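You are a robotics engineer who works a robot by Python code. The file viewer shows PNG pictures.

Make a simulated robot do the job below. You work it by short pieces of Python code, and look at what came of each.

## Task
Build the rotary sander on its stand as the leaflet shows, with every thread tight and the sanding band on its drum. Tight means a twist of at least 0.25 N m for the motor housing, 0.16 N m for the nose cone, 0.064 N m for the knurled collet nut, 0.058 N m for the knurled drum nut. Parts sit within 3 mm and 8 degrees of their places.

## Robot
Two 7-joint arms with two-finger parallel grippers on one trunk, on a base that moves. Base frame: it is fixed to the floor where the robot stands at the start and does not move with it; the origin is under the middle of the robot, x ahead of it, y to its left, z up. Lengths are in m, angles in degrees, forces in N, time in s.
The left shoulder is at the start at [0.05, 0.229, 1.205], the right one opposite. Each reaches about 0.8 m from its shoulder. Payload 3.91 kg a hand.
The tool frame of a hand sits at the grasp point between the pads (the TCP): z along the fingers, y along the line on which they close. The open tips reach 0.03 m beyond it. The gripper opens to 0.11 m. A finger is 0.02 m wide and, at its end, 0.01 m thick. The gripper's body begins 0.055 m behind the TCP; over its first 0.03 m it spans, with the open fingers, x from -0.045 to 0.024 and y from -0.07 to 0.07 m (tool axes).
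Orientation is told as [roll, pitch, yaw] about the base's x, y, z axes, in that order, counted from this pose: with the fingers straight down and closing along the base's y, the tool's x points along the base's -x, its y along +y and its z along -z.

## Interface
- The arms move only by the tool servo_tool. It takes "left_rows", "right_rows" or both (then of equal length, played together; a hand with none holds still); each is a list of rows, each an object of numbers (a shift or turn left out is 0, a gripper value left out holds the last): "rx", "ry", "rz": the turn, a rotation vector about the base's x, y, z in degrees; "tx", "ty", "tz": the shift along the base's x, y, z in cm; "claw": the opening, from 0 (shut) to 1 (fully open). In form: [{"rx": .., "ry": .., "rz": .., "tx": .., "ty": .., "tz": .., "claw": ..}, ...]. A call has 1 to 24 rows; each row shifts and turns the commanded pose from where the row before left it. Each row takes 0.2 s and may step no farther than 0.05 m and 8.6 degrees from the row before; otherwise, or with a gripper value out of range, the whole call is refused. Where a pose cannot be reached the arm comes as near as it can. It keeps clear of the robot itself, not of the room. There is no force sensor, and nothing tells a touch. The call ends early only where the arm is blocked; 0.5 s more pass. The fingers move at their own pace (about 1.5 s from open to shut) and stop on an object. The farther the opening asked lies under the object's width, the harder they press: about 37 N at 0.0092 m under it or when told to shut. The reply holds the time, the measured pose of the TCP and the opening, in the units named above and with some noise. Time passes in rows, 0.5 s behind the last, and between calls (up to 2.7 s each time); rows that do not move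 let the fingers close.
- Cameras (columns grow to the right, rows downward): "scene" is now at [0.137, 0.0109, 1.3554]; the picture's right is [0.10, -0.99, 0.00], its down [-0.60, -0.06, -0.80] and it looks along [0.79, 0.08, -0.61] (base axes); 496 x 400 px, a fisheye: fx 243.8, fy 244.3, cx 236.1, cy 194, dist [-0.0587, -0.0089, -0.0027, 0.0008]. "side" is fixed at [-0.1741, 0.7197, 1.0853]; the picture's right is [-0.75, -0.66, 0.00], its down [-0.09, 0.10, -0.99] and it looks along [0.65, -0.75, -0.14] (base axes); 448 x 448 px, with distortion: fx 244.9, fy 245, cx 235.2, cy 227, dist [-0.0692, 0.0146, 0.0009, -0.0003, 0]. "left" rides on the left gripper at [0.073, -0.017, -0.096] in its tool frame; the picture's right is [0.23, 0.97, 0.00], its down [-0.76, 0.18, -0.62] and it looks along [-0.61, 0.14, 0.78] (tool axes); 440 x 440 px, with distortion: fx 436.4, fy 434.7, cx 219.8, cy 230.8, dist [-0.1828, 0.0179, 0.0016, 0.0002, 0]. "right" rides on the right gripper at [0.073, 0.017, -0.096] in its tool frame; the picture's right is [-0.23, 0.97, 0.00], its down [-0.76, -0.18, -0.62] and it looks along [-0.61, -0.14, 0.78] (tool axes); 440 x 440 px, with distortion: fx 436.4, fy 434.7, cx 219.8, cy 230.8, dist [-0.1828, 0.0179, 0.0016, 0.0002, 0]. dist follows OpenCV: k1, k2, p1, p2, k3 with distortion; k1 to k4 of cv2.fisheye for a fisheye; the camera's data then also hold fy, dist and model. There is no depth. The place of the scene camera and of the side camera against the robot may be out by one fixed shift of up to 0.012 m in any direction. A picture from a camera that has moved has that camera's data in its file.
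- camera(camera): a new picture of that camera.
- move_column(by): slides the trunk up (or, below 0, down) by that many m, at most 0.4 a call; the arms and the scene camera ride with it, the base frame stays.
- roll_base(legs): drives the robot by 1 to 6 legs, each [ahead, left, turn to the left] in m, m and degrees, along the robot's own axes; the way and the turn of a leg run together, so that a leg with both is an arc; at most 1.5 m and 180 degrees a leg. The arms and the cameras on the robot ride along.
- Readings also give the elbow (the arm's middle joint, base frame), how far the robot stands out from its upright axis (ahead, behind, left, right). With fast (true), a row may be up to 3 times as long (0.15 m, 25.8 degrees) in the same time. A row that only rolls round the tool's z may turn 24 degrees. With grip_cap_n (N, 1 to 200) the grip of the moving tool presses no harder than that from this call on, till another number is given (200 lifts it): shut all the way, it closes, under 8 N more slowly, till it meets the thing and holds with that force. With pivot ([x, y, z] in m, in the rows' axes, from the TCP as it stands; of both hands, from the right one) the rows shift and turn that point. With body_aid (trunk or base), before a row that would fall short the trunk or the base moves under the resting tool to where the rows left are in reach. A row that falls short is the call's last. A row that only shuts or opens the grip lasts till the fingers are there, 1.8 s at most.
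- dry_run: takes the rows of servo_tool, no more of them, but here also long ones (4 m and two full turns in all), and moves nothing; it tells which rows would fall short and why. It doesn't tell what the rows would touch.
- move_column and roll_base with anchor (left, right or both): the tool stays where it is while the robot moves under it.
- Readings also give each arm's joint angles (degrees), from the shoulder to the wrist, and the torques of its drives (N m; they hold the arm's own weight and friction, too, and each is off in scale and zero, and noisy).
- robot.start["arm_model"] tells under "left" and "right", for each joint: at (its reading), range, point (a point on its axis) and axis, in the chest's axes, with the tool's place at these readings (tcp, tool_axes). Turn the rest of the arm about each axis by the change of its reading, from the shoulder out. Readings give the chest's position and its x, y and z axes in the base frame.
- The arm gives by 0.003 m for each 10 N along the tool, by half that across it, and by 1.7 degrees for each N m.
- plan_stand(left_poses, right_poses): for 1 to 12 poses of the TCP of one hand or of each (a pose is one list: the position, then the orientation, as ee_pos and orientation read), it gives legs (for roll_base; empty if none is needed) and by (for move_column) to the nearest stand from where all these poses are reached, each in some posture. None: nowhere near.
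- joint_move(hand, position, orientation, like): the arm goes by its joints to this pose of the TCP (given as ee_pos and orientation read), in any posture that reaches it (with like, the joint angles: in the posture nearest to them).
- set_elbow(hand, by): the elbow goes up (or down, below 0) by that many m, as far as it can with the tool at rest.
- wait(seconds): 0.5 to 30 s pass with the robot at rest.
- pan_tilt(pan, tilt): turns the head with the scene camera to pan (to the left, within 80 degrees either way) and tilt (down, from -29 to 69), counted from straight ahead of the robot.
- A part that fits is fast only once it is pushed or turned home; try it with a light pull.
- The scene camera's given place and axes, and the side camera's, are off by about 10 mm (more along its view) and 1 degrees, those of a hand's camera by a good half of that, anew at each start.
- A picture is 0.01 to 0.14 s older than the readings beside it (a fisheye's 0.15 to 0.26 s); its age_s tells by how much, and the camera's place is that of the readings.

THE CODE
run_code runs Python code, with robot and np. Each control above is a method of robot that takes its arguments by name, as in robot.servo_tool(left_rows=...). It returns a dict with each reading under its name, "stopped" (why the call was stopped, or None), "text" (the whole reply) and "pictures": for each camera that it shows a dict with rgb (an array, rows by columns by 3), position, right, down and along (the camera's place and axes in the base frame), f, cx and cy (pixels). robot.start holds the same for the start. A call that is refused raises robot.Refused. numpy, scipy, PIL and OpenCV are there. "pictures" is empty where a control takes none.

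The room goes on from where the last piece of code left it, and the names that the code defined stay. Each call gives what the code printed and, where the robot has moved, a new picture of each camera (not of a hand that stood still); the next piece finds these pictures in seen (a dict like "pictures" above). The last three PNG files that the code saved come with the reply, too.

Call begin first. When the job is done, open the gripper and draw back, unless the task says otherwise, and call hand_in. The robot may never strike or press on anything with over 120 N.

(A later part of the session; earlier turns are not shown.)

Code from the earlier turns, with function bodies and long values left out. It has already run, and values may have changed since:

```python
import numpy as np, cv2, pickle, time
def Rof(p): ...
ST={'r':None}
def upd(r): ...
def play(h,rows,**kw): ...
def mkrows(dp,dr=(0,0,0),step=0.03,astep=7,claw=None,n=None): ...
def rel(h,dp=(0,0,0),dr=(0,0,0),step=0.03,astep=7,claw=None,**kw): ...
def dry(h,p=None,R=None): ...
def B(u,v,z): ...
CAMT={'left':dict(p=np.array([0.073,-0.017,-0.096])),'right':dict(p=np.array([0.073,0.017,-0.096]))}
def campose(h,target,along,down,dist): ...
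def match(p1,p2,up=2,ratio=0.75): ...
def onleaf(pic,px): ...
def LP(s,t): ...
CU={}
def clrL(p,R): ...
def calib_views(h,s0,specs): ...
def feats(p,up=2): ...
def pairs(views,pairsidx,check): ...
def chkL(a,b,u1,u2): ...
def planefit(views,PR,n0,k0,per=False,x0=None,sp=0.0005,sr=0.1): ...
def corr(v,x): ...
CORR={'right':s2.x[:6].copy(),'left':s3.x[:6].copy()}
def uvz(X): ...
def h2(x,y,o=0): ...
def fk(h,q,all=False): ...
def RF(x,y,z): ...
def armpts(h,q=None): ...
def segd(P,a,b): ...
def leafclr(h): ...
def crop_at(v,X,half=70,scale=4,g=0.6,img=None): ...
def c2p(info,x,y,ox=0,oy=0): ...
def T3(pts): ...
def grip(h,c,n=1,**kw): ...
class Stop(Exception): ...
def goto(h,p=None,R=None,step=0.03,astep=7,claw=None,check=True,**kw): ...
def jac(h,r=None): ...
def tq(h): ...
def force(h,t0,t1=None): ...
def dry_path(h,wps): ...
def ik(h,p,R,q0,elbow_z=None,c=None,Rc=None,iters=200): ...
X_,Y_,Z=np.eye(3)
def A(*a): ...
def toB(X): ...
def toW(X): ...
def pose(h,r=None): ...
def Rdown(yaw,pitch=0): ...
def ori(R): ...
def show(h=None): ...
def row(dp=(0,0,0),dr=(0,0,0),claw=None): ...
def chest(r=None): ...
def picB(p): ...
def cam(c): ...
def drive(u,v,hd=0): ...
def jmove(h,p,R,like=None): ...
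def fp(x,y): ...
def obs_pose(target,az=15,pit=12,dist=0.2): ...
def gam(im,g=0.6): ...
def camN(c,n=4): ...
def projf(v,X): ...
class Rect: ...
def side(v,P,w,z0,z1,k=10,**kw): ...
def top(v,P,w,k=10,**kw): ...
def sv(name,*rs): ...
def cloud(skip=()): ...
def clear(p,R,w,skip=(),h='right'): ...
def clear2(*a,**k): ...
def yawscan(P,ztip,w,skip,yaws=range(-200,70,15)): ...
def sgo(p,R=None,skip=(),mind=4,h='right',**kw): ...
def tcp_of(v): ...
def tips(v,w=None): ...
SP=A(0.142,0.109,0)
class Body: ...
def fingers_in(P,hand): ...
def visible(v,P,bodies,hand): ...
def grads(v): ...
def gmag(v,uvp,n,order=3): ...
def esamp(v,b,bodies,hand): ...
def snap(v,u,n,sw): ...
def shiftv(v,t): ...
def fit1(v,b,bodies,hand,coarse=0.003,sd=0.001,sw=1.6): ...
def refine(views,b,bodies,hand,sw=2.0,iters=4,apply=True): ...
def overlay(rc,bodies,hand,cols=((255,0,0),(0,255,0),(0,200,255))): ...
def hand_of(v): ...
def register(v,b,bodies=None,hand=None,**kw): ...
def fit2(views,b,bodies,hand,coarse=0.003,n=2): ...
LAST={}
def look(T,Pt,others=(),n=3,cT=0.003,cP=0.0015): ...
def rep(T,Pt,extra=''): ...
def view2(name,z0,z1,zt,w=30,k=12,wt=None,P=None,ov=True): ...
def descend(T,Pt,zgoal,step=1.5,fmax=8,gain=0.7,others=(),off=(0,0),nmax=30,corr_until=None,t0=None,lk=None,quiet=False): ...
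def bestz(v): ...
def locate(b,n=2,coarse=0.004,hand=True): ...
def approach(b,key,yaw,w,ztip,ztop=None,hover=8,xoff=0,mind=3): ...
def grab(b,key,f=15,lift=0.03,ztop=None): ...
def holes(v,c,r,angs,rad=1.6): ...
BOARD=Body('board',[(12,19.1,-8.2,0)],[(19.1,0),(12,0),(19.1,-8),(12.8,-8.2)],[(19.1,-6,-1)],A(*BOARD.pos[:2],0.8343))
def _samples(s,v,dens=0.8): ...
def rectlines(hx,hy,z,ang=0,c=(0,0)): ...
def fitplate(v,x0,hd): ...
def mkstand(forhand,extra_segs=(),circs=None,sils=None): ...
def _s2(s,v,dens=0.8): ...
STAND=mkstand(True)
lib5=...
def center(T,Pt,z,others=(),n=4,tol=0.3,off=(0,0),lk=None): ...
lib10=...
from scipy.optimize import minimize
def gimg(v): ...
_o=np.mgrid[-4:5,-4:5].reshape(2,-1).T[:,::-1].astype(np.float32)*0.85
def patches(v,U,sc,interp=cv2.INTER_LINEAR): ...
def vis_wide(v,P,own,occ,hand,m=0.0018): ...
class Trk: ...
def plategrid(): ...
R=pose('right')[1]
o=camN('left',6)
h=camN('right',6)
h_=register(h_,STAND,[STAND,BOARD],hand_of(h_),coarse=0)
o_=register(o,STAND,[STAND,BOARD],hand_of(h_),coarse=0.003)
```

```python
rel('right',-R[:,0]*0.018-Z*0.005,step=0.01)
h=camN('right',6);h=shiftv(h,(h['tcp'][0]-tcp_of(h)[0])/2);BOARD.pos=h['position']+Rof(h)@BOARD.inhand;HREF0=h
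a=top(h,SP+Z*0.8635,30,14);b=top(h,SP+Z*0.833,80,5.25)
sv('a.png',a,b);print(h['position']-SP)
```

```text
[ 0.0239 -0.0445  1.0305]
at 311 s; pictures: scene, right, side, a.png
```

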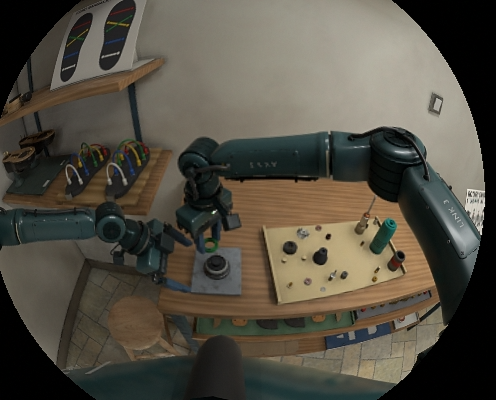

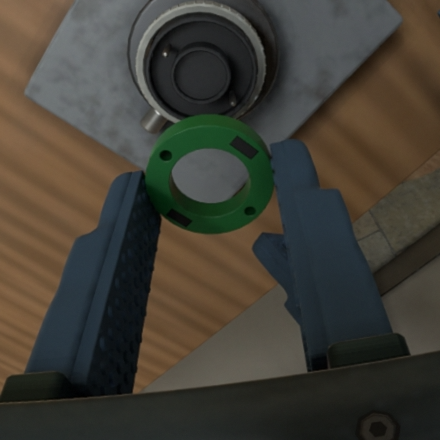

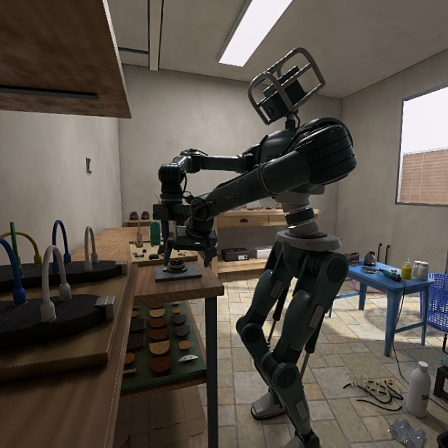

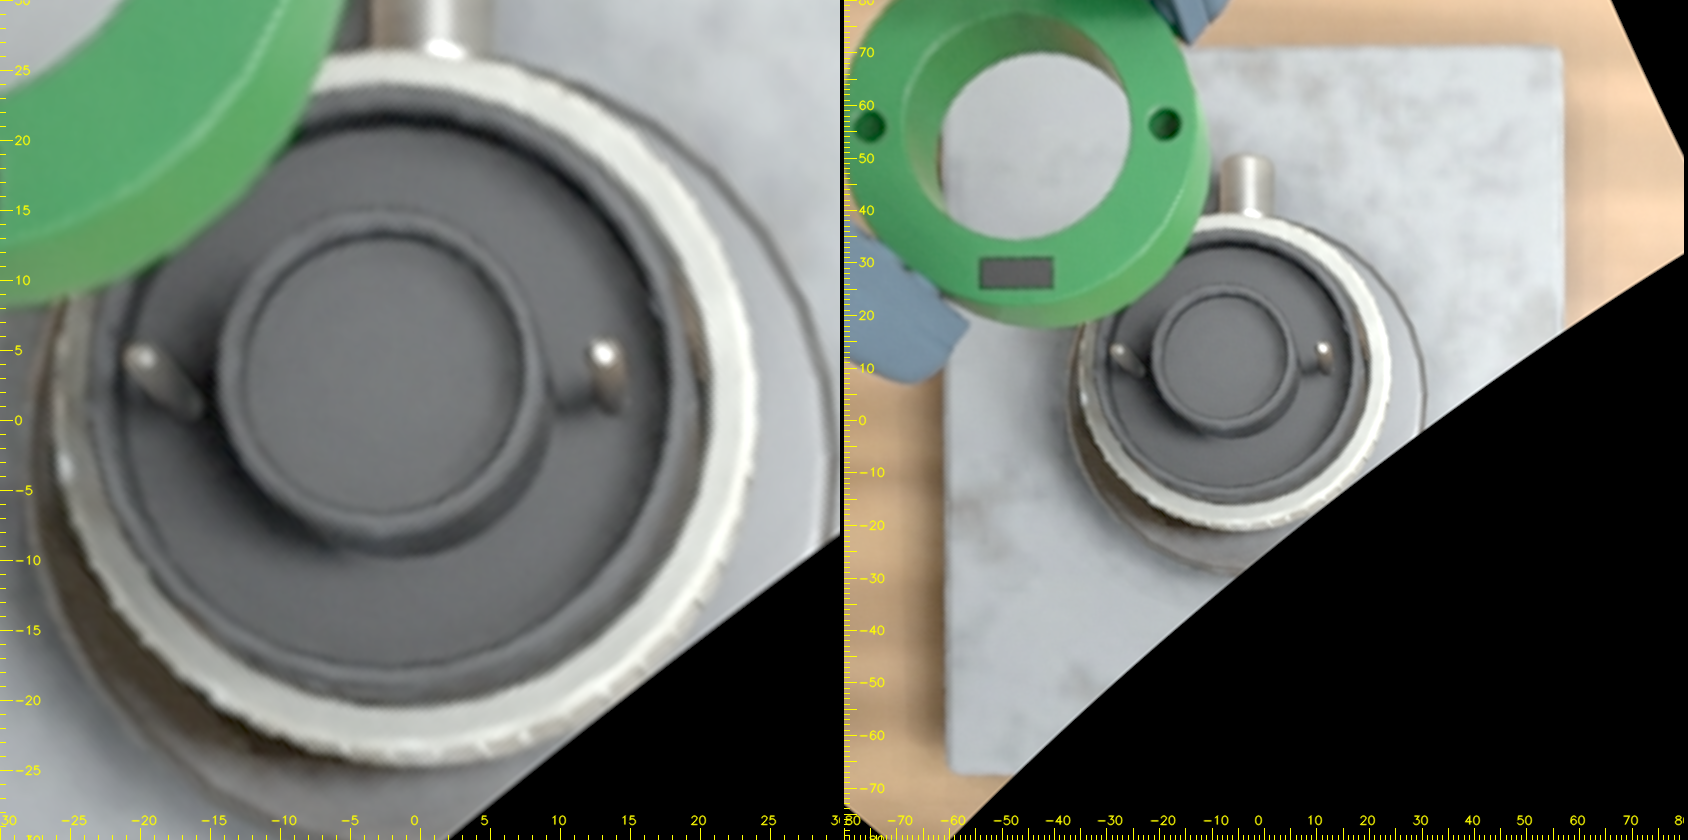

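```python
PL=dict(hx=58.9,hy=69.0,z=833,ang=0.3)
STAND=mkstand(True,circs=[(21.6,863.4),(19.7,863.5),(11.45,867.5),(9.95,867.7),(33.16,841.64)]);STAND.lw=0.3
h_=register(shiftv(HREF0,A(1.9,-2.0,0)/1000),STAND,[STAND,BOARD],hand_of(HREF0),coarse=0,sw=1.2);print(h_['reg'])
BOARD.pos=h_['position']+Rof(h_)@BOARD.inhand
a=overlay(top(h_,SP+Z*0.864,30,12),[STAND],None)
TH=Trk(h_,STAND,occ=[BOARD],hand=hand_of(h_),extra=plategrid())
o=camN('left',6);o_=register(shiftv(o,o_['position']-o['position']),STAND,[STAND,BOARD],hand_of(h_),coarse=0,sw=1.2);print(o_['reg'])
TO=Trk(o_,STAND,occ=[BOARD],hand=hand_of(h_));print(len(TH.P),len(TO.P))
lib11 = r'''
def look(T,Pt,others=(),n=2,cT=0.003,cP=0.001,newhand=False):
    o=camN('left',n);h=camN('right',n);occ=[Pt]+list(others);bodies=[T]+occ
    if 'opos' in LAST and np.linalg.norm(o['position']-LAST['oraw'])<0.0035:
        LAST['oraw']=o['position'].copy();o=shiftv(o,LAST['opos']-o['position']);co=0.0012
    else: LAST['oraw']=o['position'].copy();co=0.004
    h=shiftv(h,(h['tcp'][0]-tcp_of(h)[0])/2+LAST.get('hb',0));raw=h['position']-LAST.get('hb',0)
    Pt.pos=h['position']+Rof(h)@Pt.inhand
    h=TH.reg(h,occ,hand_of(h),coarse=cT);LAST['hb']=0.5*LAST.get('hb',0)+0.5*(h['position']-raw)
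    Pt.pos=h['position']+Rof(h)@Pt.inhand
    hd=hand_of(h);o=TO.reg(o,occ,hd,coarse=co,sd=0.0004);LAST['opos']=o['position'].copy()
    Ph=Pt.pos.copy();fit2([h,o],Pt,bodies,hd,coarse=cP)
    ih=Rof(h).T@(Pt.pos-h['position'])
    if newhand: Pt.inhand=ih
    Pt.slip=(Pt.pos-Ph)*1000
    LAST.update(o=o,h=h,hd=hd,bodies=bodies)
    return o,h
def rep(T,Pt,extra=''):
    d=(Pt.pos-T.pos)*1000
    print(f'd=({d[0]:+.2f},{d[1]:+.2f}) z={Pt.pos[2]*1000:.2f} res={Pt.res} q={Pt.q} reg={LAST["h"]["reg"][2]},{LAST["o"]["reg"][2]} sl=({Pt.slip[0]:.1f},{Pt.slip[1]:.1f},{Pt.slip[2]:.1f})',extra)
'''
open('lib11.py','w').write(lib11);exec(lib11)
LAST['opos']=o_['position'].copy();LAST['oraw']=o['position'].copy();LAST['hb']=h_['position']-HREF0['position']
rel('right',SP+Z*0.888-BOARD.pos,step=0.012)
t_=time.time();look(STAND,BOARD,cP=0.002,newhand=True);rep(STAND,BOARD,time.time()-t_)
center(STAND,BOARD,883.5)
print(holes(LAST['h'],BOARD.pos,15.8,[180.3,0.3]))
view2('b.png',850,895,864,27,14,36);sv('a.png',a)
```

```text
(array([ 0.24, -0.45,  2.31]), 0.28, 0.29)
(array([-0.44, -0.18,  0.01]), 0.33, 0.33)
658 563
d=(-0.89,+2.31) z=889.26 res=0.01 q=[0.51, 0.58] reg=0.71,0.89 sl=(0.5,-0.6,1.4) 3.395538806915283
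d=(-1.27,-0.79) z=883.24 res=0.17 q=[0.48, 0.54] reg=0.68,0.77 sl=(-0.0,-0.2,-0.1) 
d=(-0.18,-0.52) z=882.73 res=0.14 q=[0.48, 0.51] reg=0.66,0.75 sl=(-0.0,-0.1,-0.1) 
d=(+0.79,-0.52) z=882.64 res=0.15 q=[0.49, 0.49] reg=0.66,0.73 sl=(-0.0,-0.1,-0.1) 
d=(+0.94,+0.04) z=883.10 res=0.06 q=[0.52, 0.53] reg=0.66,0.74 sl=(-0.0,-0.0,-0.1) 
(np.float64(-179.59312148618207), np.float64(30.766974090126276), array([0.143 , 0.1091, 0.8831]))
at 314 s; pictures: scene, right, side, b.png, a.png
```

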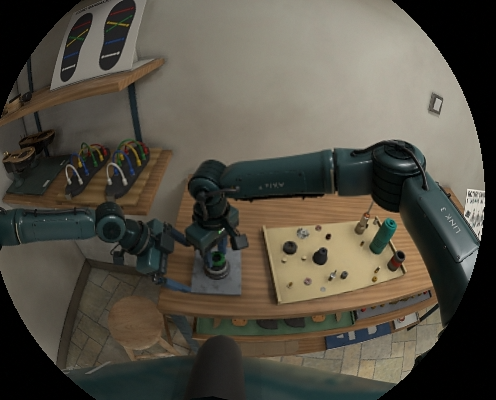

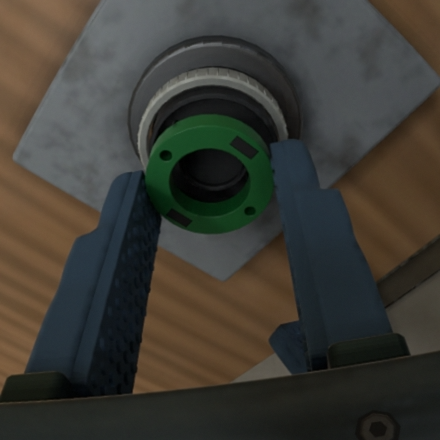

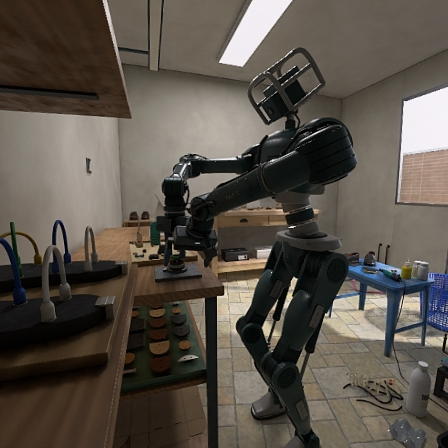

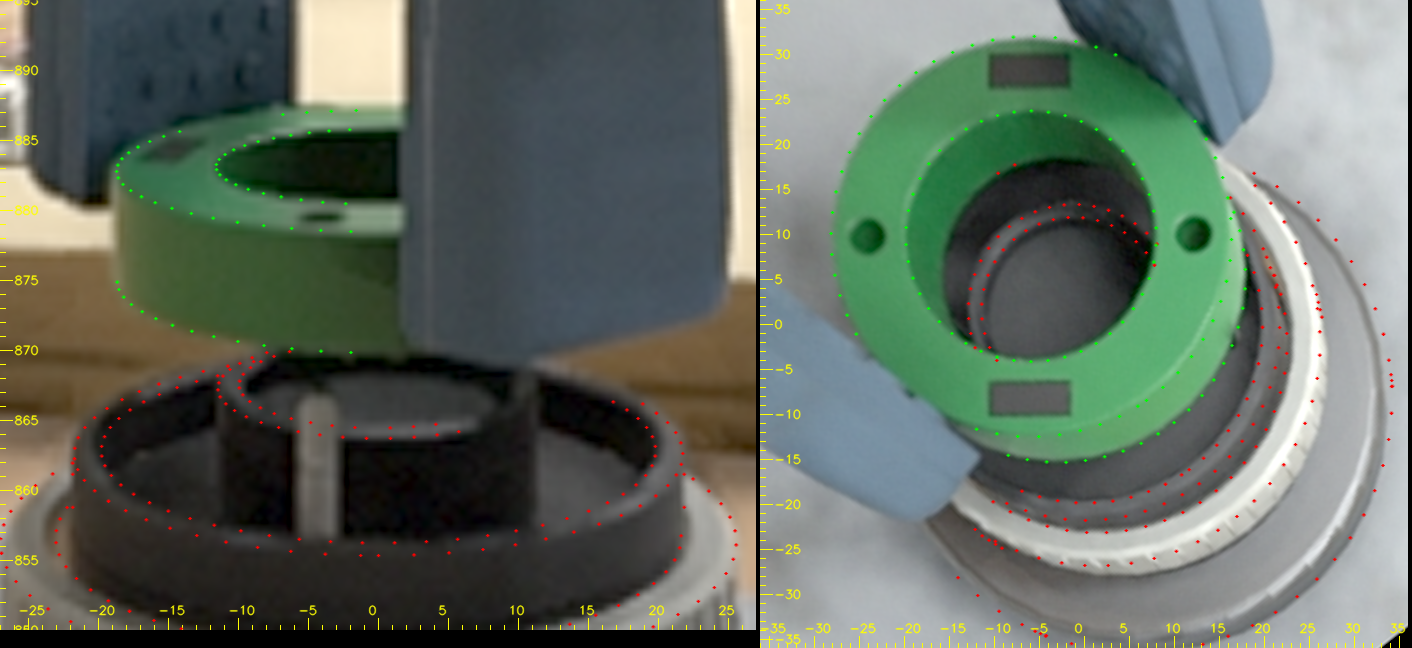

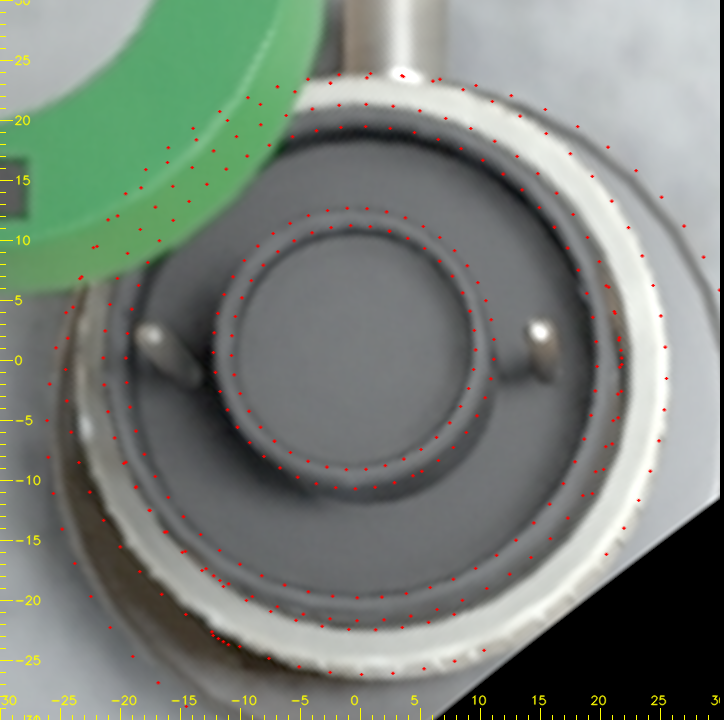

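```python
def L_(tag): look(STAND,BOARD,cT=0.0015,cP=0);rep(STAND,BOARD,tag+' '+str(ST['r']['right_joint angles']))
L_('again')
upd(robot.wait(seconds=1));L_('wait1')
upd(robot.wait(seconds=3));L_('wait3')
play('right',[row()]);L_('zero row')
play('right',[row()]*5);L_('5 zero rows')
for i in range(4): rel('right',A(-0.0003,0,0));L_('-.3x')
for i in range(3): rel('right',A(0.0003,0,0));L_('+.3x')
```

```text
d=(+0.94,+0.04) z=883.10 res=0.06 q=[0.51, 0.53] reg=0.67,0.75 sl=(-0.0,-0.0,-0.1) again [88.3, 4.6, -108.3, 79.3, -88.3, 71.9, -156.1]
d=(+0.67,+0.58) z=883.69 res=0.01 q=[0.52, 0.49] reg=0.66,0.76 sl=(-0.0,-0.0,-0.1) wait1 [88.3, 4.5, -108.3, 79.3, -88.3, 71.9, -156.1]
d=(+0.70,+0.58) z=883.68 res=0.04 q=[0.52, 0.5] reg=0.67,0.76 sl=(-0.0,-0.0,-0.1) wait3 [88.3, 4.5, -108.3, 79.3, -88.3, 71.9, -156.1]
d=(+0.71,+0.58) z=883.68 res=0.03 q=[0.53, 0.51] reg=0.67,0.76 sl=(-0.0,-0.0,-0.1) zero row [88.3, 4.5, -108.3, 79.3, -88.3, 71.9, -156.1]
d=(+0.71,+0.61) z=883.67 res=0.01 q=[0.51, 0.5] reg=0.66,0.76 sl=(-0.0,-0.0,-0.1) 5 zero rows [88.3, 4.5, -108.3, 79.3, -88.3, 71.9, -156.1]
d=(+0.71,+0.61) z=883.65 res=0.01 q=[0.52, 0.5] reg=0.67,0.76 sl=(-0.0,0.0,-0.1) -.3x [88.3, 4.5, -108.3, 79.3, -88.3, 71.9, -156.1]
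d=(+0.32,+0.74) z=883.71 res=0.03 q=[0.51, 0.5] reg=0.68,0.76 sl=(-0.0,0.0,-0.2) -.3x [88.3, 4.4, -108.3, 79.1, -88.3, 71.9, -156.1]
d=(-0.37,+0.48) z=883.68 res=0.11 q=[0.47, 0.5] reg=0.67,0.77 sl=(0.0,-0.1,-0.0) -.3x [88.3, 4.4, -108.3, 79.1, -88.3, 71.9, -156.1]
d=(-0.29,+0.40) z=883.94 res=0.17 q=[0.47, 0.53] reg=0.68,0.78 sl=(0.1,-0.2,0.1) -.3x [88.4, 4.4, -108.2, 79.1, -88.3, 72.0, -156.1]
d=(-0.02,+0.40) z=884.67 res=0.13 q=[0.47, 0.53] reg=0.67,0.78 sl=(0.0,-0.2,0.1) +.3x [88.4, 4.6, -108.2, 79.3, -88.3, 72.0, -156.1]
d=(+0.60,+0.62) z=884.65 res=0.02 q=[0.5, 0.53] reg=0.68,0.78 sl=(-0.0,-0.0,-0.1) +.3x [88.4, 4.6, -108.2, 79.3, -88.3, 72.0, -156.1]
d=(+0.61,+0.59) z=884.70 res=0.04 q=[0.48, 0.53] reg=0.68,0.78 sl=(0.0,-0.1,0.0) +.3x [88.4, 4.6, -108.2, 79.3, -88.3, 72.0, -156.1]
at 322 s; pictures: scene, side
```

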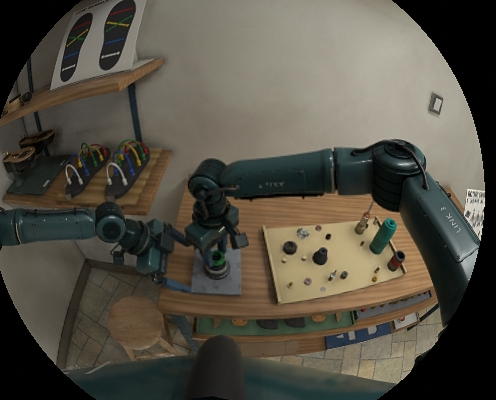

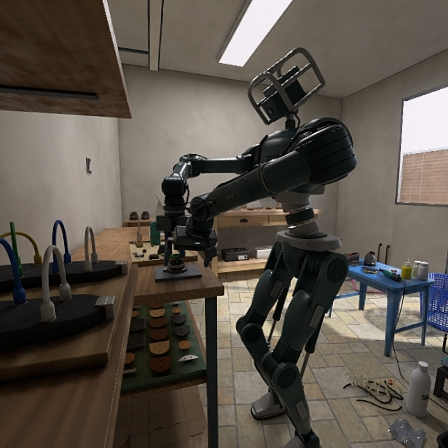

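```python
lib12 = r'''
def nudge(d,dr=(0,0,0),h='right',settle=4,**kw): return play(h,mkrows(d,dr,step=0.004)+[row()]*settle,**kw)
def center(T,Pt,z,others=(),n=6,tol=0.35,off=(0,0),lk=None,quiet=True):
    lk=lk or (lambda c:look(T,Pt,others,n=2,cT=c,cP=0.001))
    for i in range(n):
        e=A(T.pos[0]+off[0]/1000,T.pos[1]+off[1]/1000,z/1000)-Pt.pos
        if i>0 and np.linalg.norm(e[:2])<tol/1000 and abs(e[2])<0.0015: break
        if i>0: e=e*[.7,.7,0.5]
        nudge(e);lk(0.003 if i==0 else 0.002)
        if not quiet: rep(T,Pt)
    if quiet: rep(T,Pt,f'centred in {i}')
def descend(T,Pt,zgoal,step=1.5,fmax=8,gain=0.6,others=(),off=(0,0),nmax=30,corr_until=None,t0=None,lk=None,quiet=False,gate=None):
    """gate=(zlo,zhi,tol): while z in that band only go down if the sideways error is under tol"""
    lk=lk or (lambda:look(T,Pt,others,n=2,cT=0.002,cP=0.001))
    f=np.zeros(6);cum=0;why='nmax'
    for i in range(nmax):
        z=Pt.pos[2]*1000
        if z<=zgoal+0.3: why='goal';break
        e=(T.pos-Pt.pos)*[1,1,0]+A(off[0],off[1],0)/1000;err=np.linalg.norm(e)*1000
        if corr_until is not None and z<corr_until: e=e*0
        e=e*gain;e*=min(1,0.0008/max(1e-9,np.linalg.norm(e)))
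        dz=min(step,max(0.6,z-zgoal))
        if gate and gate[0]<z<gate[1] and err>gate[2]: dz=0
        nudge(e-Z*dz/1000);lk()
        if t0 is None and dz>0: t0=tq('right');LAST['t0']=t0
        if t0 is not None: f=force('right',t0)
        cum=max(0,cum*0.9+dz-(z-Pt.pos[2]*1000))
        if not quiet or f[2]<-4: rep(T,Pt,f'F={np.round(-f[:3],1)} lag={cum:.1f}')
        if -f[2]>fmax or cum>1.5+fmax*0.4: why='contact';break
    if quiet: rep(T,Pt,f'F={np.round(-f[:3],1)} lag={cum:.1f}')
    print(why);return why
'''
open('lib12.py','w').write(lib12);exec(lib12)
descend(STAND,BOARD,864,step=1.2,fmax=6,gate=(879.3,882,0.4))
view2('a.png',845,885,866,30,14,36)
```

```text
d=(+0.61,-0.55) z=882.60 res=0.21 q=[0.48, 0.51] reg=0.67,0.73 sl=(0.0,-0.2,-0.1) F=[-0. -0. -0.] lag=0.0
d=(-0.49,-0.45) z=881.60 res=0.07 q=[0.49, 0.48] reg=0.68,0.71 sl=(-0.1,0.0,-0.2) F=[-0.7  0.  -0.4] lag=0.2
d=(-0.58,+0.52) z=881.55 res=0.03 q=[0.47, 0.53] reg=0.68,0.71 sl=(-0.0,-0.0,-0.1) F=[ 0.6 -0.5  0.4] lag=0.1
d=(-0.51,-0.43) z=881.57 res=0.02 q=[0.48, 0.51] reg=0.67,0.71 sl=(-0.0,-0.0,-0.1) F=[-0.3 -0.4  0.4] lag=0.1
d=(+0.51,+0.65) z=881.50 res=0.04 q=[0.48, 0.51] reg=0.66,0.71 sl=(0.0,-0.0,-0.1) F=[-0.2 -0.2  0.3] lag=0.0
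d=(+0.42,+0.62) z=881.53 res=0.04 q=[0.5, 0.51] reg=0.66,0.71 sl=(-0.0,-0.0,-0.1) F=[ 0.3 -0.4  0.1] lag=0.1
d=(+0.48,+0.43) z=881.57 res=0.2 q=[0.49, 0.52] reg=0.66,0.75 sl=(0.0,-0.2,-0.0) F=[-0.3 -0.3  0.5] lag=0.1
d=(-0.55,-0.44) z=881.52 res=0.05 q=[0.5, 0.51] reg=0.67,0.71 sl=(-0.0,0.0,-0.2) F=[-0.  -0.1  0.4] lag=0.0
d=(-0.60,+0.42) z=882.52 res=0.14 q=[0.5, 0.52] reg=0.68,0.74 sl=(0.0,-0.1,-0.1) F=[ 0.5 -0.4  0.5] lag=1.0
d=(+0.40,-0.51) z=880.45 res=0.07 q=[0.46, 0.47] reg=0.64,0.69 sl=(0.0,-0.1,-0.0) F=[-0.1 -0.4  0.2] lag=0.1
d=(-0.08,-0.52) z=880.51 res=0.22 q=[0.47, 0.51] reg=0.67,0.69 sl=(0.0,-0.2,-0.1) F=[-1.1 -0.  -0.2] lag=0.1
d=(-0.10,+0.64) z=880.41 res=0.07 q=[0.51, 0.45] reg=0.68,0.69 sl=(-0.0,-0.0,-0.2) F=[ 0.4 -1.1  0.4] lag=0.0
d=(-0.11,+0.65) z=880.48 res=0.09 q=[0.51, 0.45] reg=0.68,0.69 sl=(-0.0,-0.0,-0.2) F=[-0.2 -0.7  0.4] lag=0.1
d=(-0.22,-0.89) z=880.44 res=0.0 q=[0.45, 0.49] reg=0.66,0.68 sl=(-0.0,0.0,-0.1) F=[-0.4 -0.1  0.4] lag=0.0
d=(-0.26,+0.00) z=880.38 res=0.02 q=[0.48, 0.49] reg=0.66,0.69 sl=(-0.0,0.0,-0.1) F=[ 0.2 -0.1  0.4] lag=0.0
d=(-0.28,+1.02) z=879.28 res=0.02 q=[0.53, 0.48] reg=0.67,0.67 sl=(-0.1,0.1,-0.2) F=[ 0.2 -0.3  0.3] lag=0.1
d=(+0.33,+0.05) z=878.34 res=0.01 q=[0.56, 0.48] reg=0.64,0.66 sl=(-0.1,0.1,-0.4) F=[-6.   1.7 -1.8] lag=0.4
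d=(+0.37,-0.25) z=878.16 res=0.03 q=[0.55, 0.5] reg=0.62,0.67 sl=(-0.1,0.0,-0.2) F=[-3.8  1.6  0.4] lag=1.3
d=(+0.27,-0.20) z=876.34 res=0.02 q=[0.55, 0.55] reg=0.63,0.68 sl=(-0.1,0.1,-0.3) F=[-2.6  0.1  0.7] lag=0.6
d=(+0.17,+0.14) z=874.61 res=0.01 q=[0.55, 0.56] reg=0.61,0.65 sl=(-0.1,0.1,-0.3) F=[ 0.1 -0.   0.8] lag=0.0
d=(+0.08,+0.16) z=873.56 res=0.14 q=[0.51, 0.55] reg=0.62,0.65 sl=(0.0,-0.2,-0.0) F=[-0.3  0.1  0.3] lag=0.2
d=(+0.12,+0.28) z=872.09 res=0.17 q=[0.53, 0.58] reg=0.6,0.64 sl=(0.1,-0.3,0.2) F=[-0.1 -0.   0.1] lag=0.0
d=(+0.15,+0.20) z=870.95 res=0.1 q=[0.46, 0.49] reg=0.63,0.64 sl=(0.2,-0.3,-0.0) F=[ 0.1 -0.2  0.5] lag=0.1
d=(-0.04,-0.07) z=870.28 res=0.23 q=[0.55, 0.5] reg=0.61,0.64 sl=(0.2,-0.5,0.3) F=[-1.8  2.8  0.7] lag=0.6
d=(-0.07,-0.09) z=870.22 res=0.23 q=[0.58, 0.5] reg=0.61,0.65 sl=(0.1,-0.4,0.2) F=[-2.2  1.5  3.4] lag=1.7
d=(-0.06,-0.11) z=870.21 res=0.25 q=[0.58, 0.54] reg=0.61,0.66 sl=(0.2,-0.4,0.2) F=[-1.3  1.2  5.4] lag=2.7
d=(-0.03,-0.09) z=870.20 res=0.24 q=[0.57, 0.54] reg=0.61,0.65 sl=(0.2,-0.5,0.3) F=[-1.   1.2  6.9] lag=3.6
contact
at 352 s; pictures: scene, right, side, a.png
```

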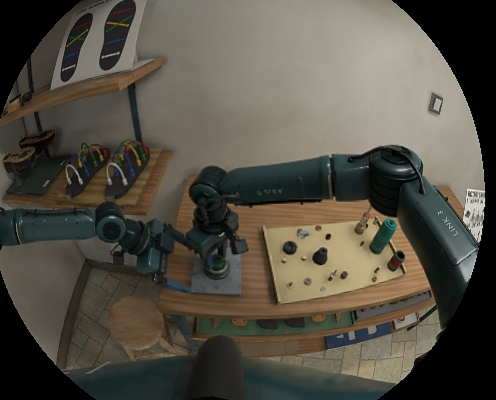

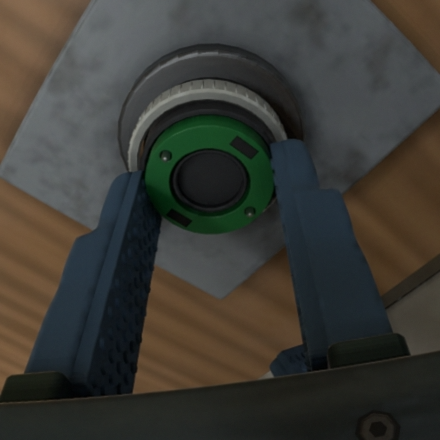

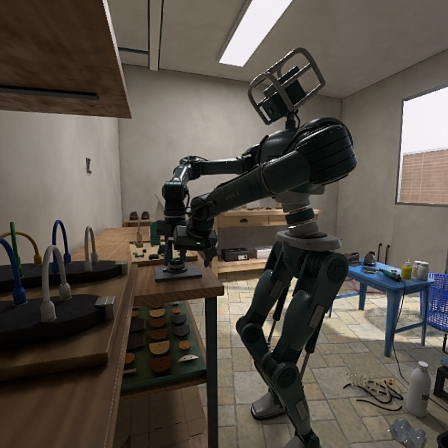

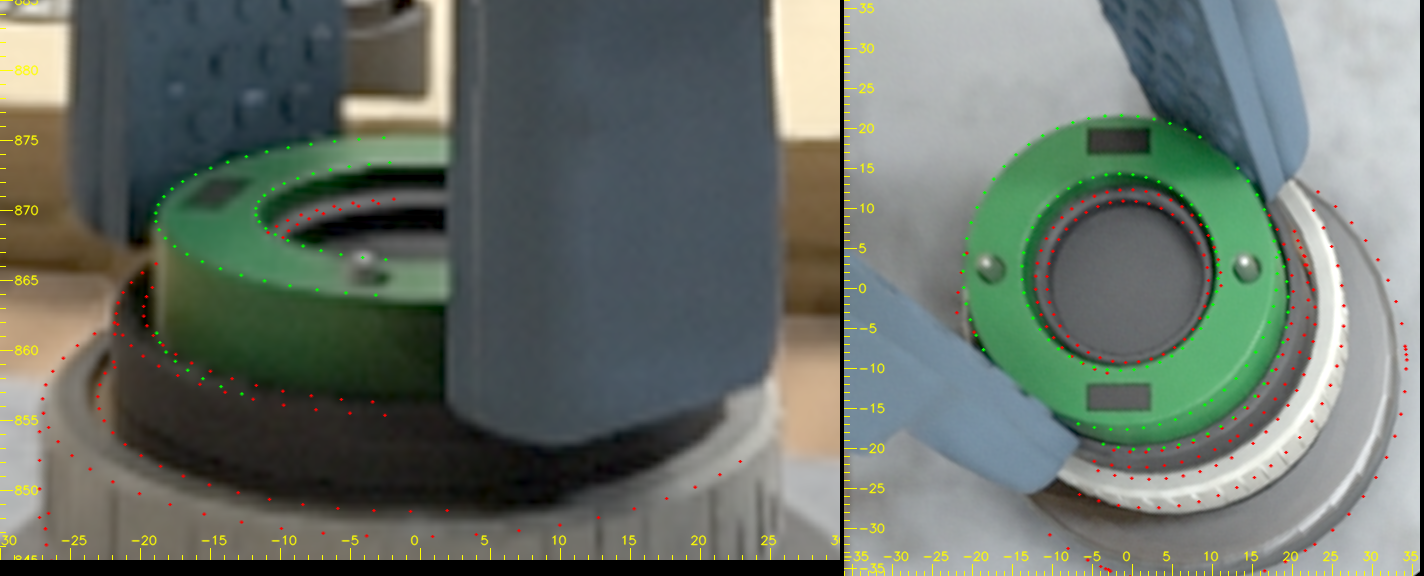

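```python
nudge(Z*0.0025);grip('right',0.45);rel('right',Z*0.03,step=0.006);nudge(Z*0.0)
def look_free(T,b,others=(),n=4,cT=0.003,cP=0.003):
    o=camN('left',n);h=camN('right',n);occ=[b]+list(others)
    if np.linalg.norm(o['position']-LAST['oraw'])<0.0035: LAST['oraw']=o['position'].copy();o=shiftv(o,LAST['opos']-o['position']);co=0.0012
    else: LAST['oraw']=o['position'].copy();co=0.004
    h=shiftv(h,(h['tcp'][0]-tcp_of(h)[0])/2+LAST.get('hb',0))
    h=TH.reg(h,occ,hand_of(h),coarse=cT);hd=hand_of(h);o=TO.reg(o,occ,hd,coarse=co,sd=0.0004);LAST['opos']=o['position'].copy()
    fit2([h,o],b,[T]+occ,hd,coarse=cP);b.slip=np.zeros(3);LAST.update(o=o,h=h,hd=hd,bodies=[T]+occ);rep(T,b)
BOARD.pos=SP+Z*0.868
look_free(STAND,BOARD)
view2('a.png',845,880,867.6,28,16,28,ov=False)
```

```text
d=(-0.02,+0.05) z=867.08 res=0.29 q=[0.58, 0.58] reg=0.66,0.83 sl=(0.0,0.0,0.0)
at 356 s; pictures: scene, right, side, a.png
```

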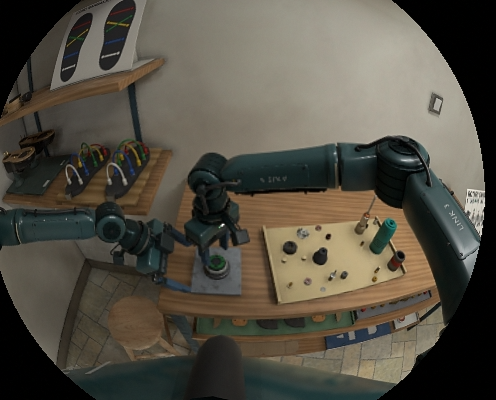

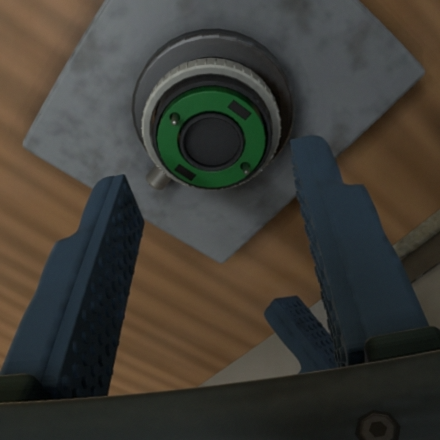

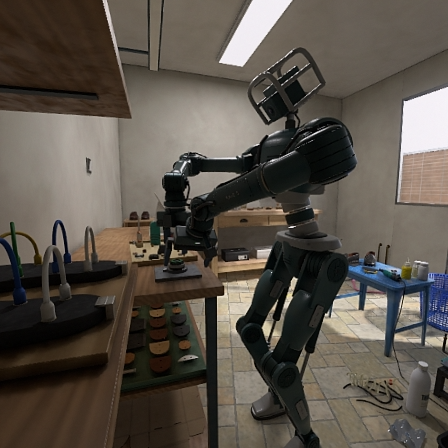

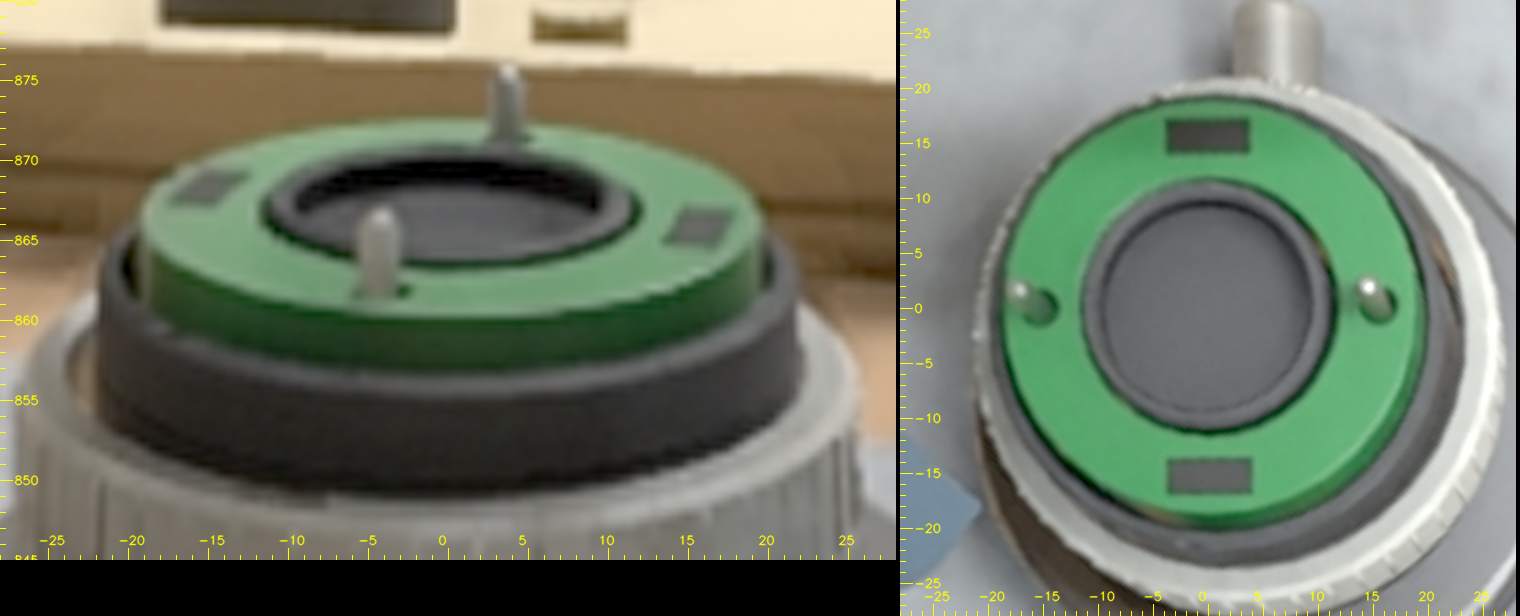

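```python
def rawview(v):
    v2=dict(v);p,R=v['raw'];p=p+R@CORR[v['name']][:3];v2['position']=p
    return shiftv(v2,(v['tcp'][0]-tcp_of(v2)[0])/2)
def undepth(v,P):
    a=P-v['position'];a/=np.linalg.norm(a);return shiftv(v,a*((rawview(v)['position']-v['position'])@a))
def newref(T,zc,occ=(),fine=True,plate=True,lw=0.5):
    global TH,TO
    h=undepth(LAST['h'],SP+Z*zc/1000);o=LAST['o'];hd=hand_of(h);bs=[T]+list(occ)
    if fine:
        h=register(h,T,bs,hd,coarse=0,sw=1.2,sd=0.0002);o=register(o,T,bs,hd,coarse=0,sw=1.2,sd=0.0002);print('fine',h['reg'],o['reg'])
    TH=Trk(h,T,occ=occ,hand=hd,extra=plategrid() if plate else None,lw=lw);TO=Trk(o,T,occ=occ,hand=hd)
    LAST.update(h=h,o=o,hd=hd,bodies=bs,opos=o['position'].copy(),hb=h['position']-rawview(h)['position']);print(len(TH.P),len(TO.P),LAST['hb'])
S2=mkstand(True,[(12,19.1,859,867.1)],circs=[(21.6,863.4),(19.1,867.0),(11.9,867.1),(9.9,867.6),(33.16,841.64)]);S2.lw=0.1
newref(S2,867)
a=overlay(top(LAST['h'],SP+Z*0.8676,24,12),[S2],LAST['hd'])
goto('right',SP+Z*0.96,Rdown(20),claw=0.35)
BL=Body('bearL',[(3,9.5,-6,0)],[(9.5,0),(3,0),(9.5,-6)],[],A(0.367,0.0748,0.832))
BS=Body('bearS',[(2.5,8,-5,0)],[(8,0),(2.5,0),(8,-5)],[],A(0.4332,0.2545,0.831))
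sgo(A(0.42,0.22,0.95),Rdown(0));sgo(A(0.4332,0.245,0.885),Rdown(0),step=0.015);hS=camN('right');hS=shiftv(hS,(hS['tcp'][0]-tcp_of(hS)[0])/2)
sgo(A(0.42,0.22,0.95),Rdown(0));sgo(A(0.367,0.068,0.95),Rdown(10));sgo(A(0.367,0.068,0.885),Rdown(10),step=0.015);hL=camN('right');hL=shiftv(hL,(hL['tcp'][0]-tcp_of(hL)[0])/2)
sv('a.png',a,top(hL,BL.pos,16,18),top(hS,BS.pos,16,18))
```

```text
fine (array([-0.03,  0.33,  0.06]), 0.3, 0.3) (array([-0.1 , -0.19, -0.06]), 0.29, 0.43)
771 541 [ 0.0011 -0.0016 -0.0009]
at 366 s; pictures: scene, right, side, a.png
```

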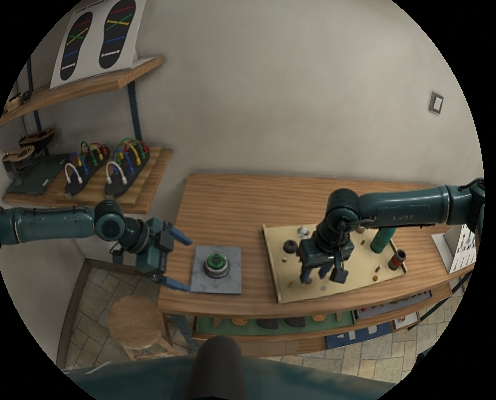

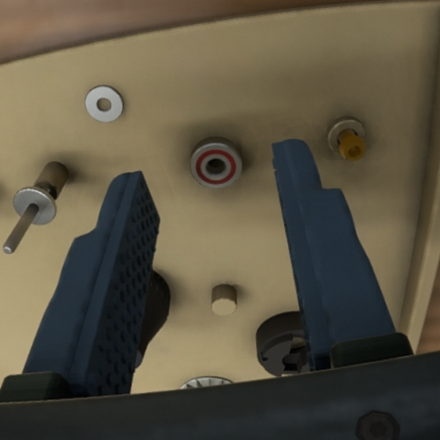

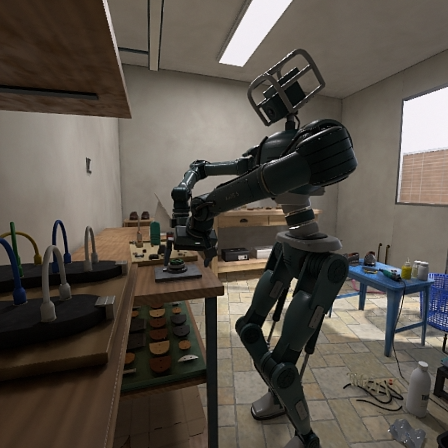

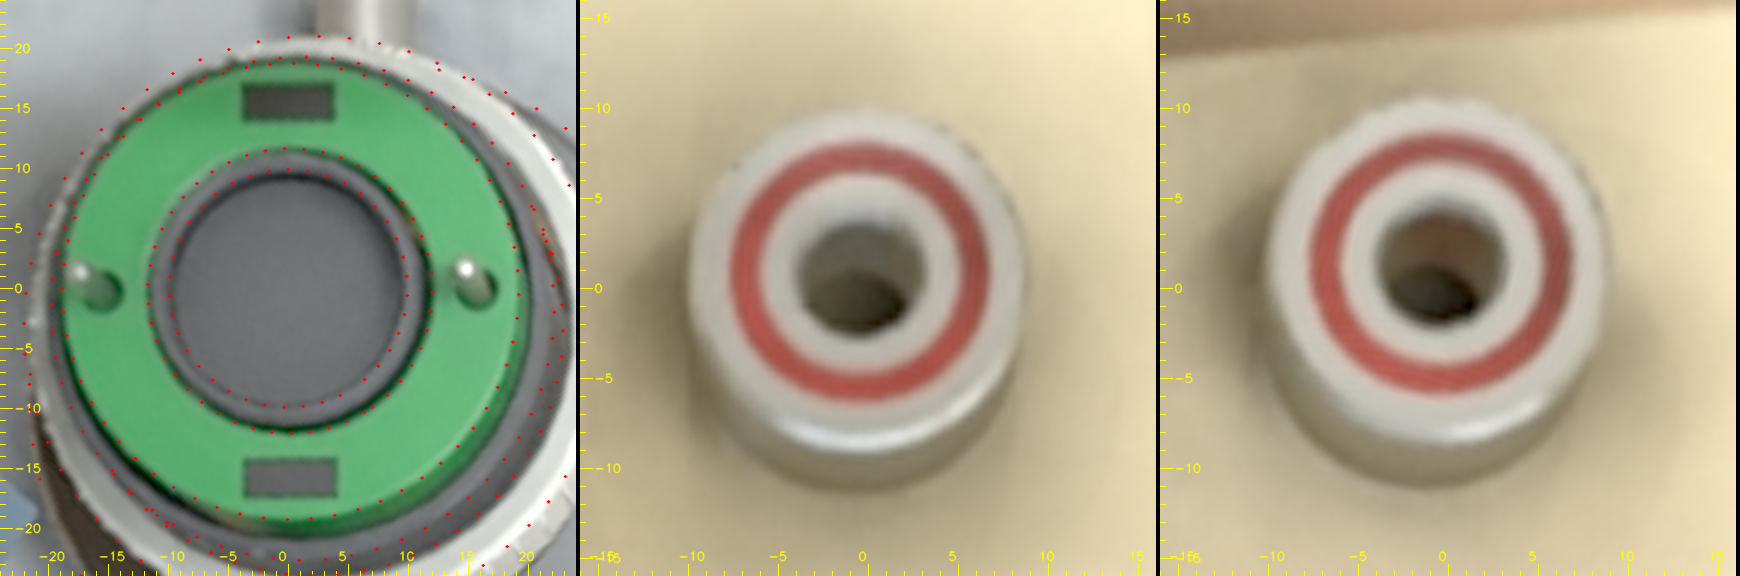

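```python
im=CU[(0,1)]['rgb'][::-1,::-1];im2=CU[(1,1)]['rgb'][::-1,::-1]
def z_(im,x,y,w,h,s): return cv2.resize(gam(im[y:y+h,x:x+w],0.8),None,fx=s,fy=s,interpolation=cv2.INTER_CUBIC)
sv('a.png',z_(im,178,135,48,40,12),z_(im,178,312,48,40,12),z_(im2,180,132,48,40,12))
sv('b.png',z_(im,135,215,60,90,8),z_(im2,135,210,60,90,8),z_(im2,250,200,70,100,7))
```

```text
at 366 s; pictures: a.png, b.png
```

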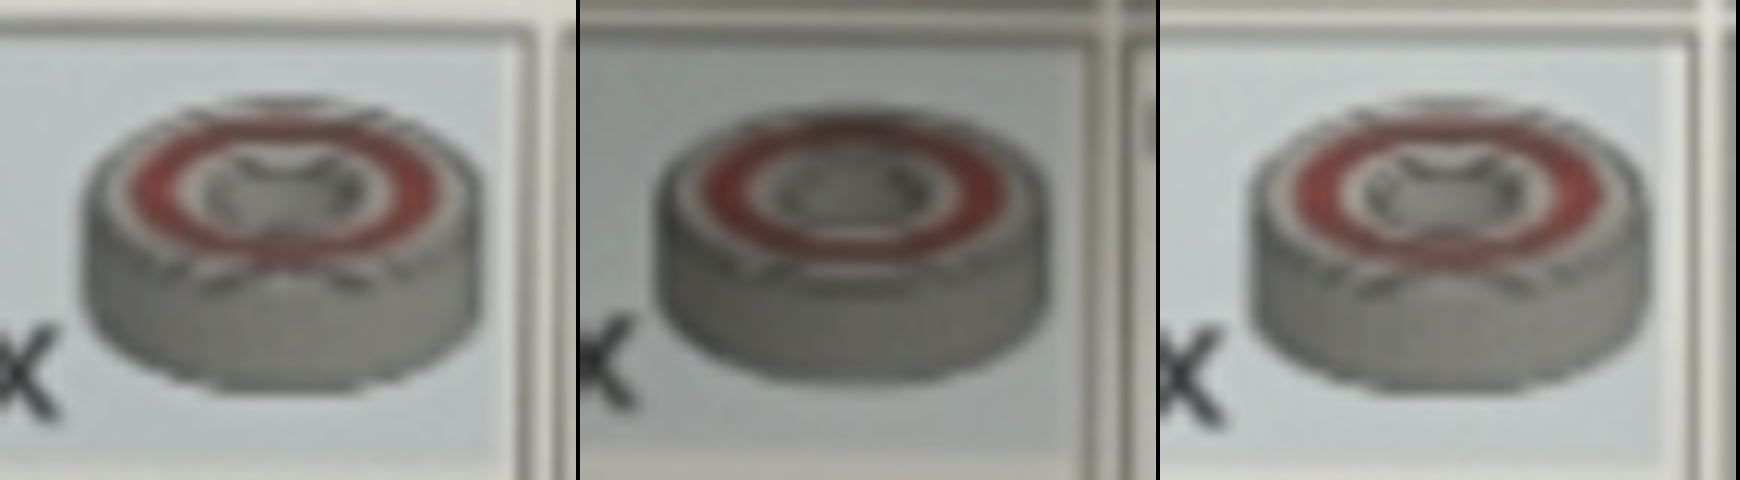

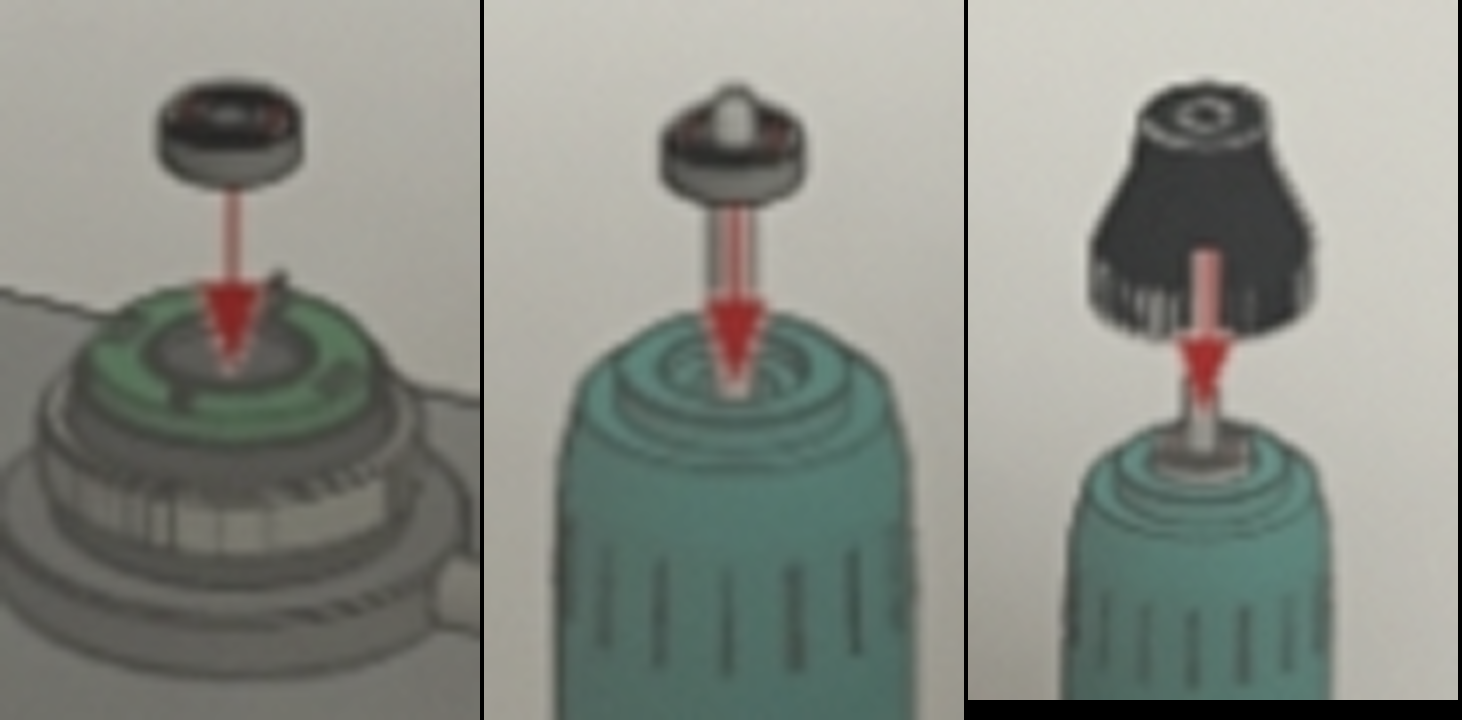

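```python
pt=CAMT['right']['p']+CAMT['right']['R']@BOARD.inhand;print('board in tool',pt*1000)
BL=Body('bearL',[(3.2,9.5,-6,0)],[(9.4,-0.3),(7.25,0),(5.6,0),(9.5,-5.7)],[],A(0.3665,0.0757,0.832))
def fkB(h='right'):
    p,R=fk(h,ST['r'][h+'_joint angles']);c,Rc=chest();return c+Rc@p
h=approach(BL,'bearL',10,32,832)
t0=None
for i in range(10):
    nudge(-Z*0.001,settle=3)
    if t0 is None: t0=tq('right')
    h=locate(BL,coarse=0.001);f=force('right',t0)
    print(np.round([pose('right')[0][2]*1000,h['raw'][0][2]*1000-96,fkB()[2]*1000],1),np.round(projf(h,BL.pos),1),np.round(-f[:3],1))
    if -f[2]>5: break
sv('a.png',overlay(top(h,BL.pos,24,12),[BL],hand_of(h)).dots(tips(h),(0,255,0),2))
```

```text
board in tool [ 3.3578  0.1934 22.9703]
hover [ -0.4   1.5 -39. ] 0.56
low [ 0.8 -2.9 -0.3] 0.57
low [ 0.1  0.3 -1.7] 0.56
low [-0.   0.2  0.3] 0.6
[860.6 860.3 859.8] [211.9 186.2] [-0. -0. -0.]
[859.7 860.  859.1] [208.3 188.1] [-0.3 -0.   0.5]
[858.8 859.8 858.4] [211.6 189.9] [-1.2  0.6 -0.2]
[858.8 859.8 858.4] [211.6 189.8] [-0.3 -0.2  0.3]
[858.4 859.4 857.8] [211.6 190. ] [ 0.  -0.5  2.6]
[858.4 859.3 857.9] [211.6 190. ] [ 0.  -1.2  4.4]
[858.4 858.8 858. ] [211.6 190. ] [ 0.7 -1.6  6.2]
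at 376 s; pictures: scene, right, side, a.png
```

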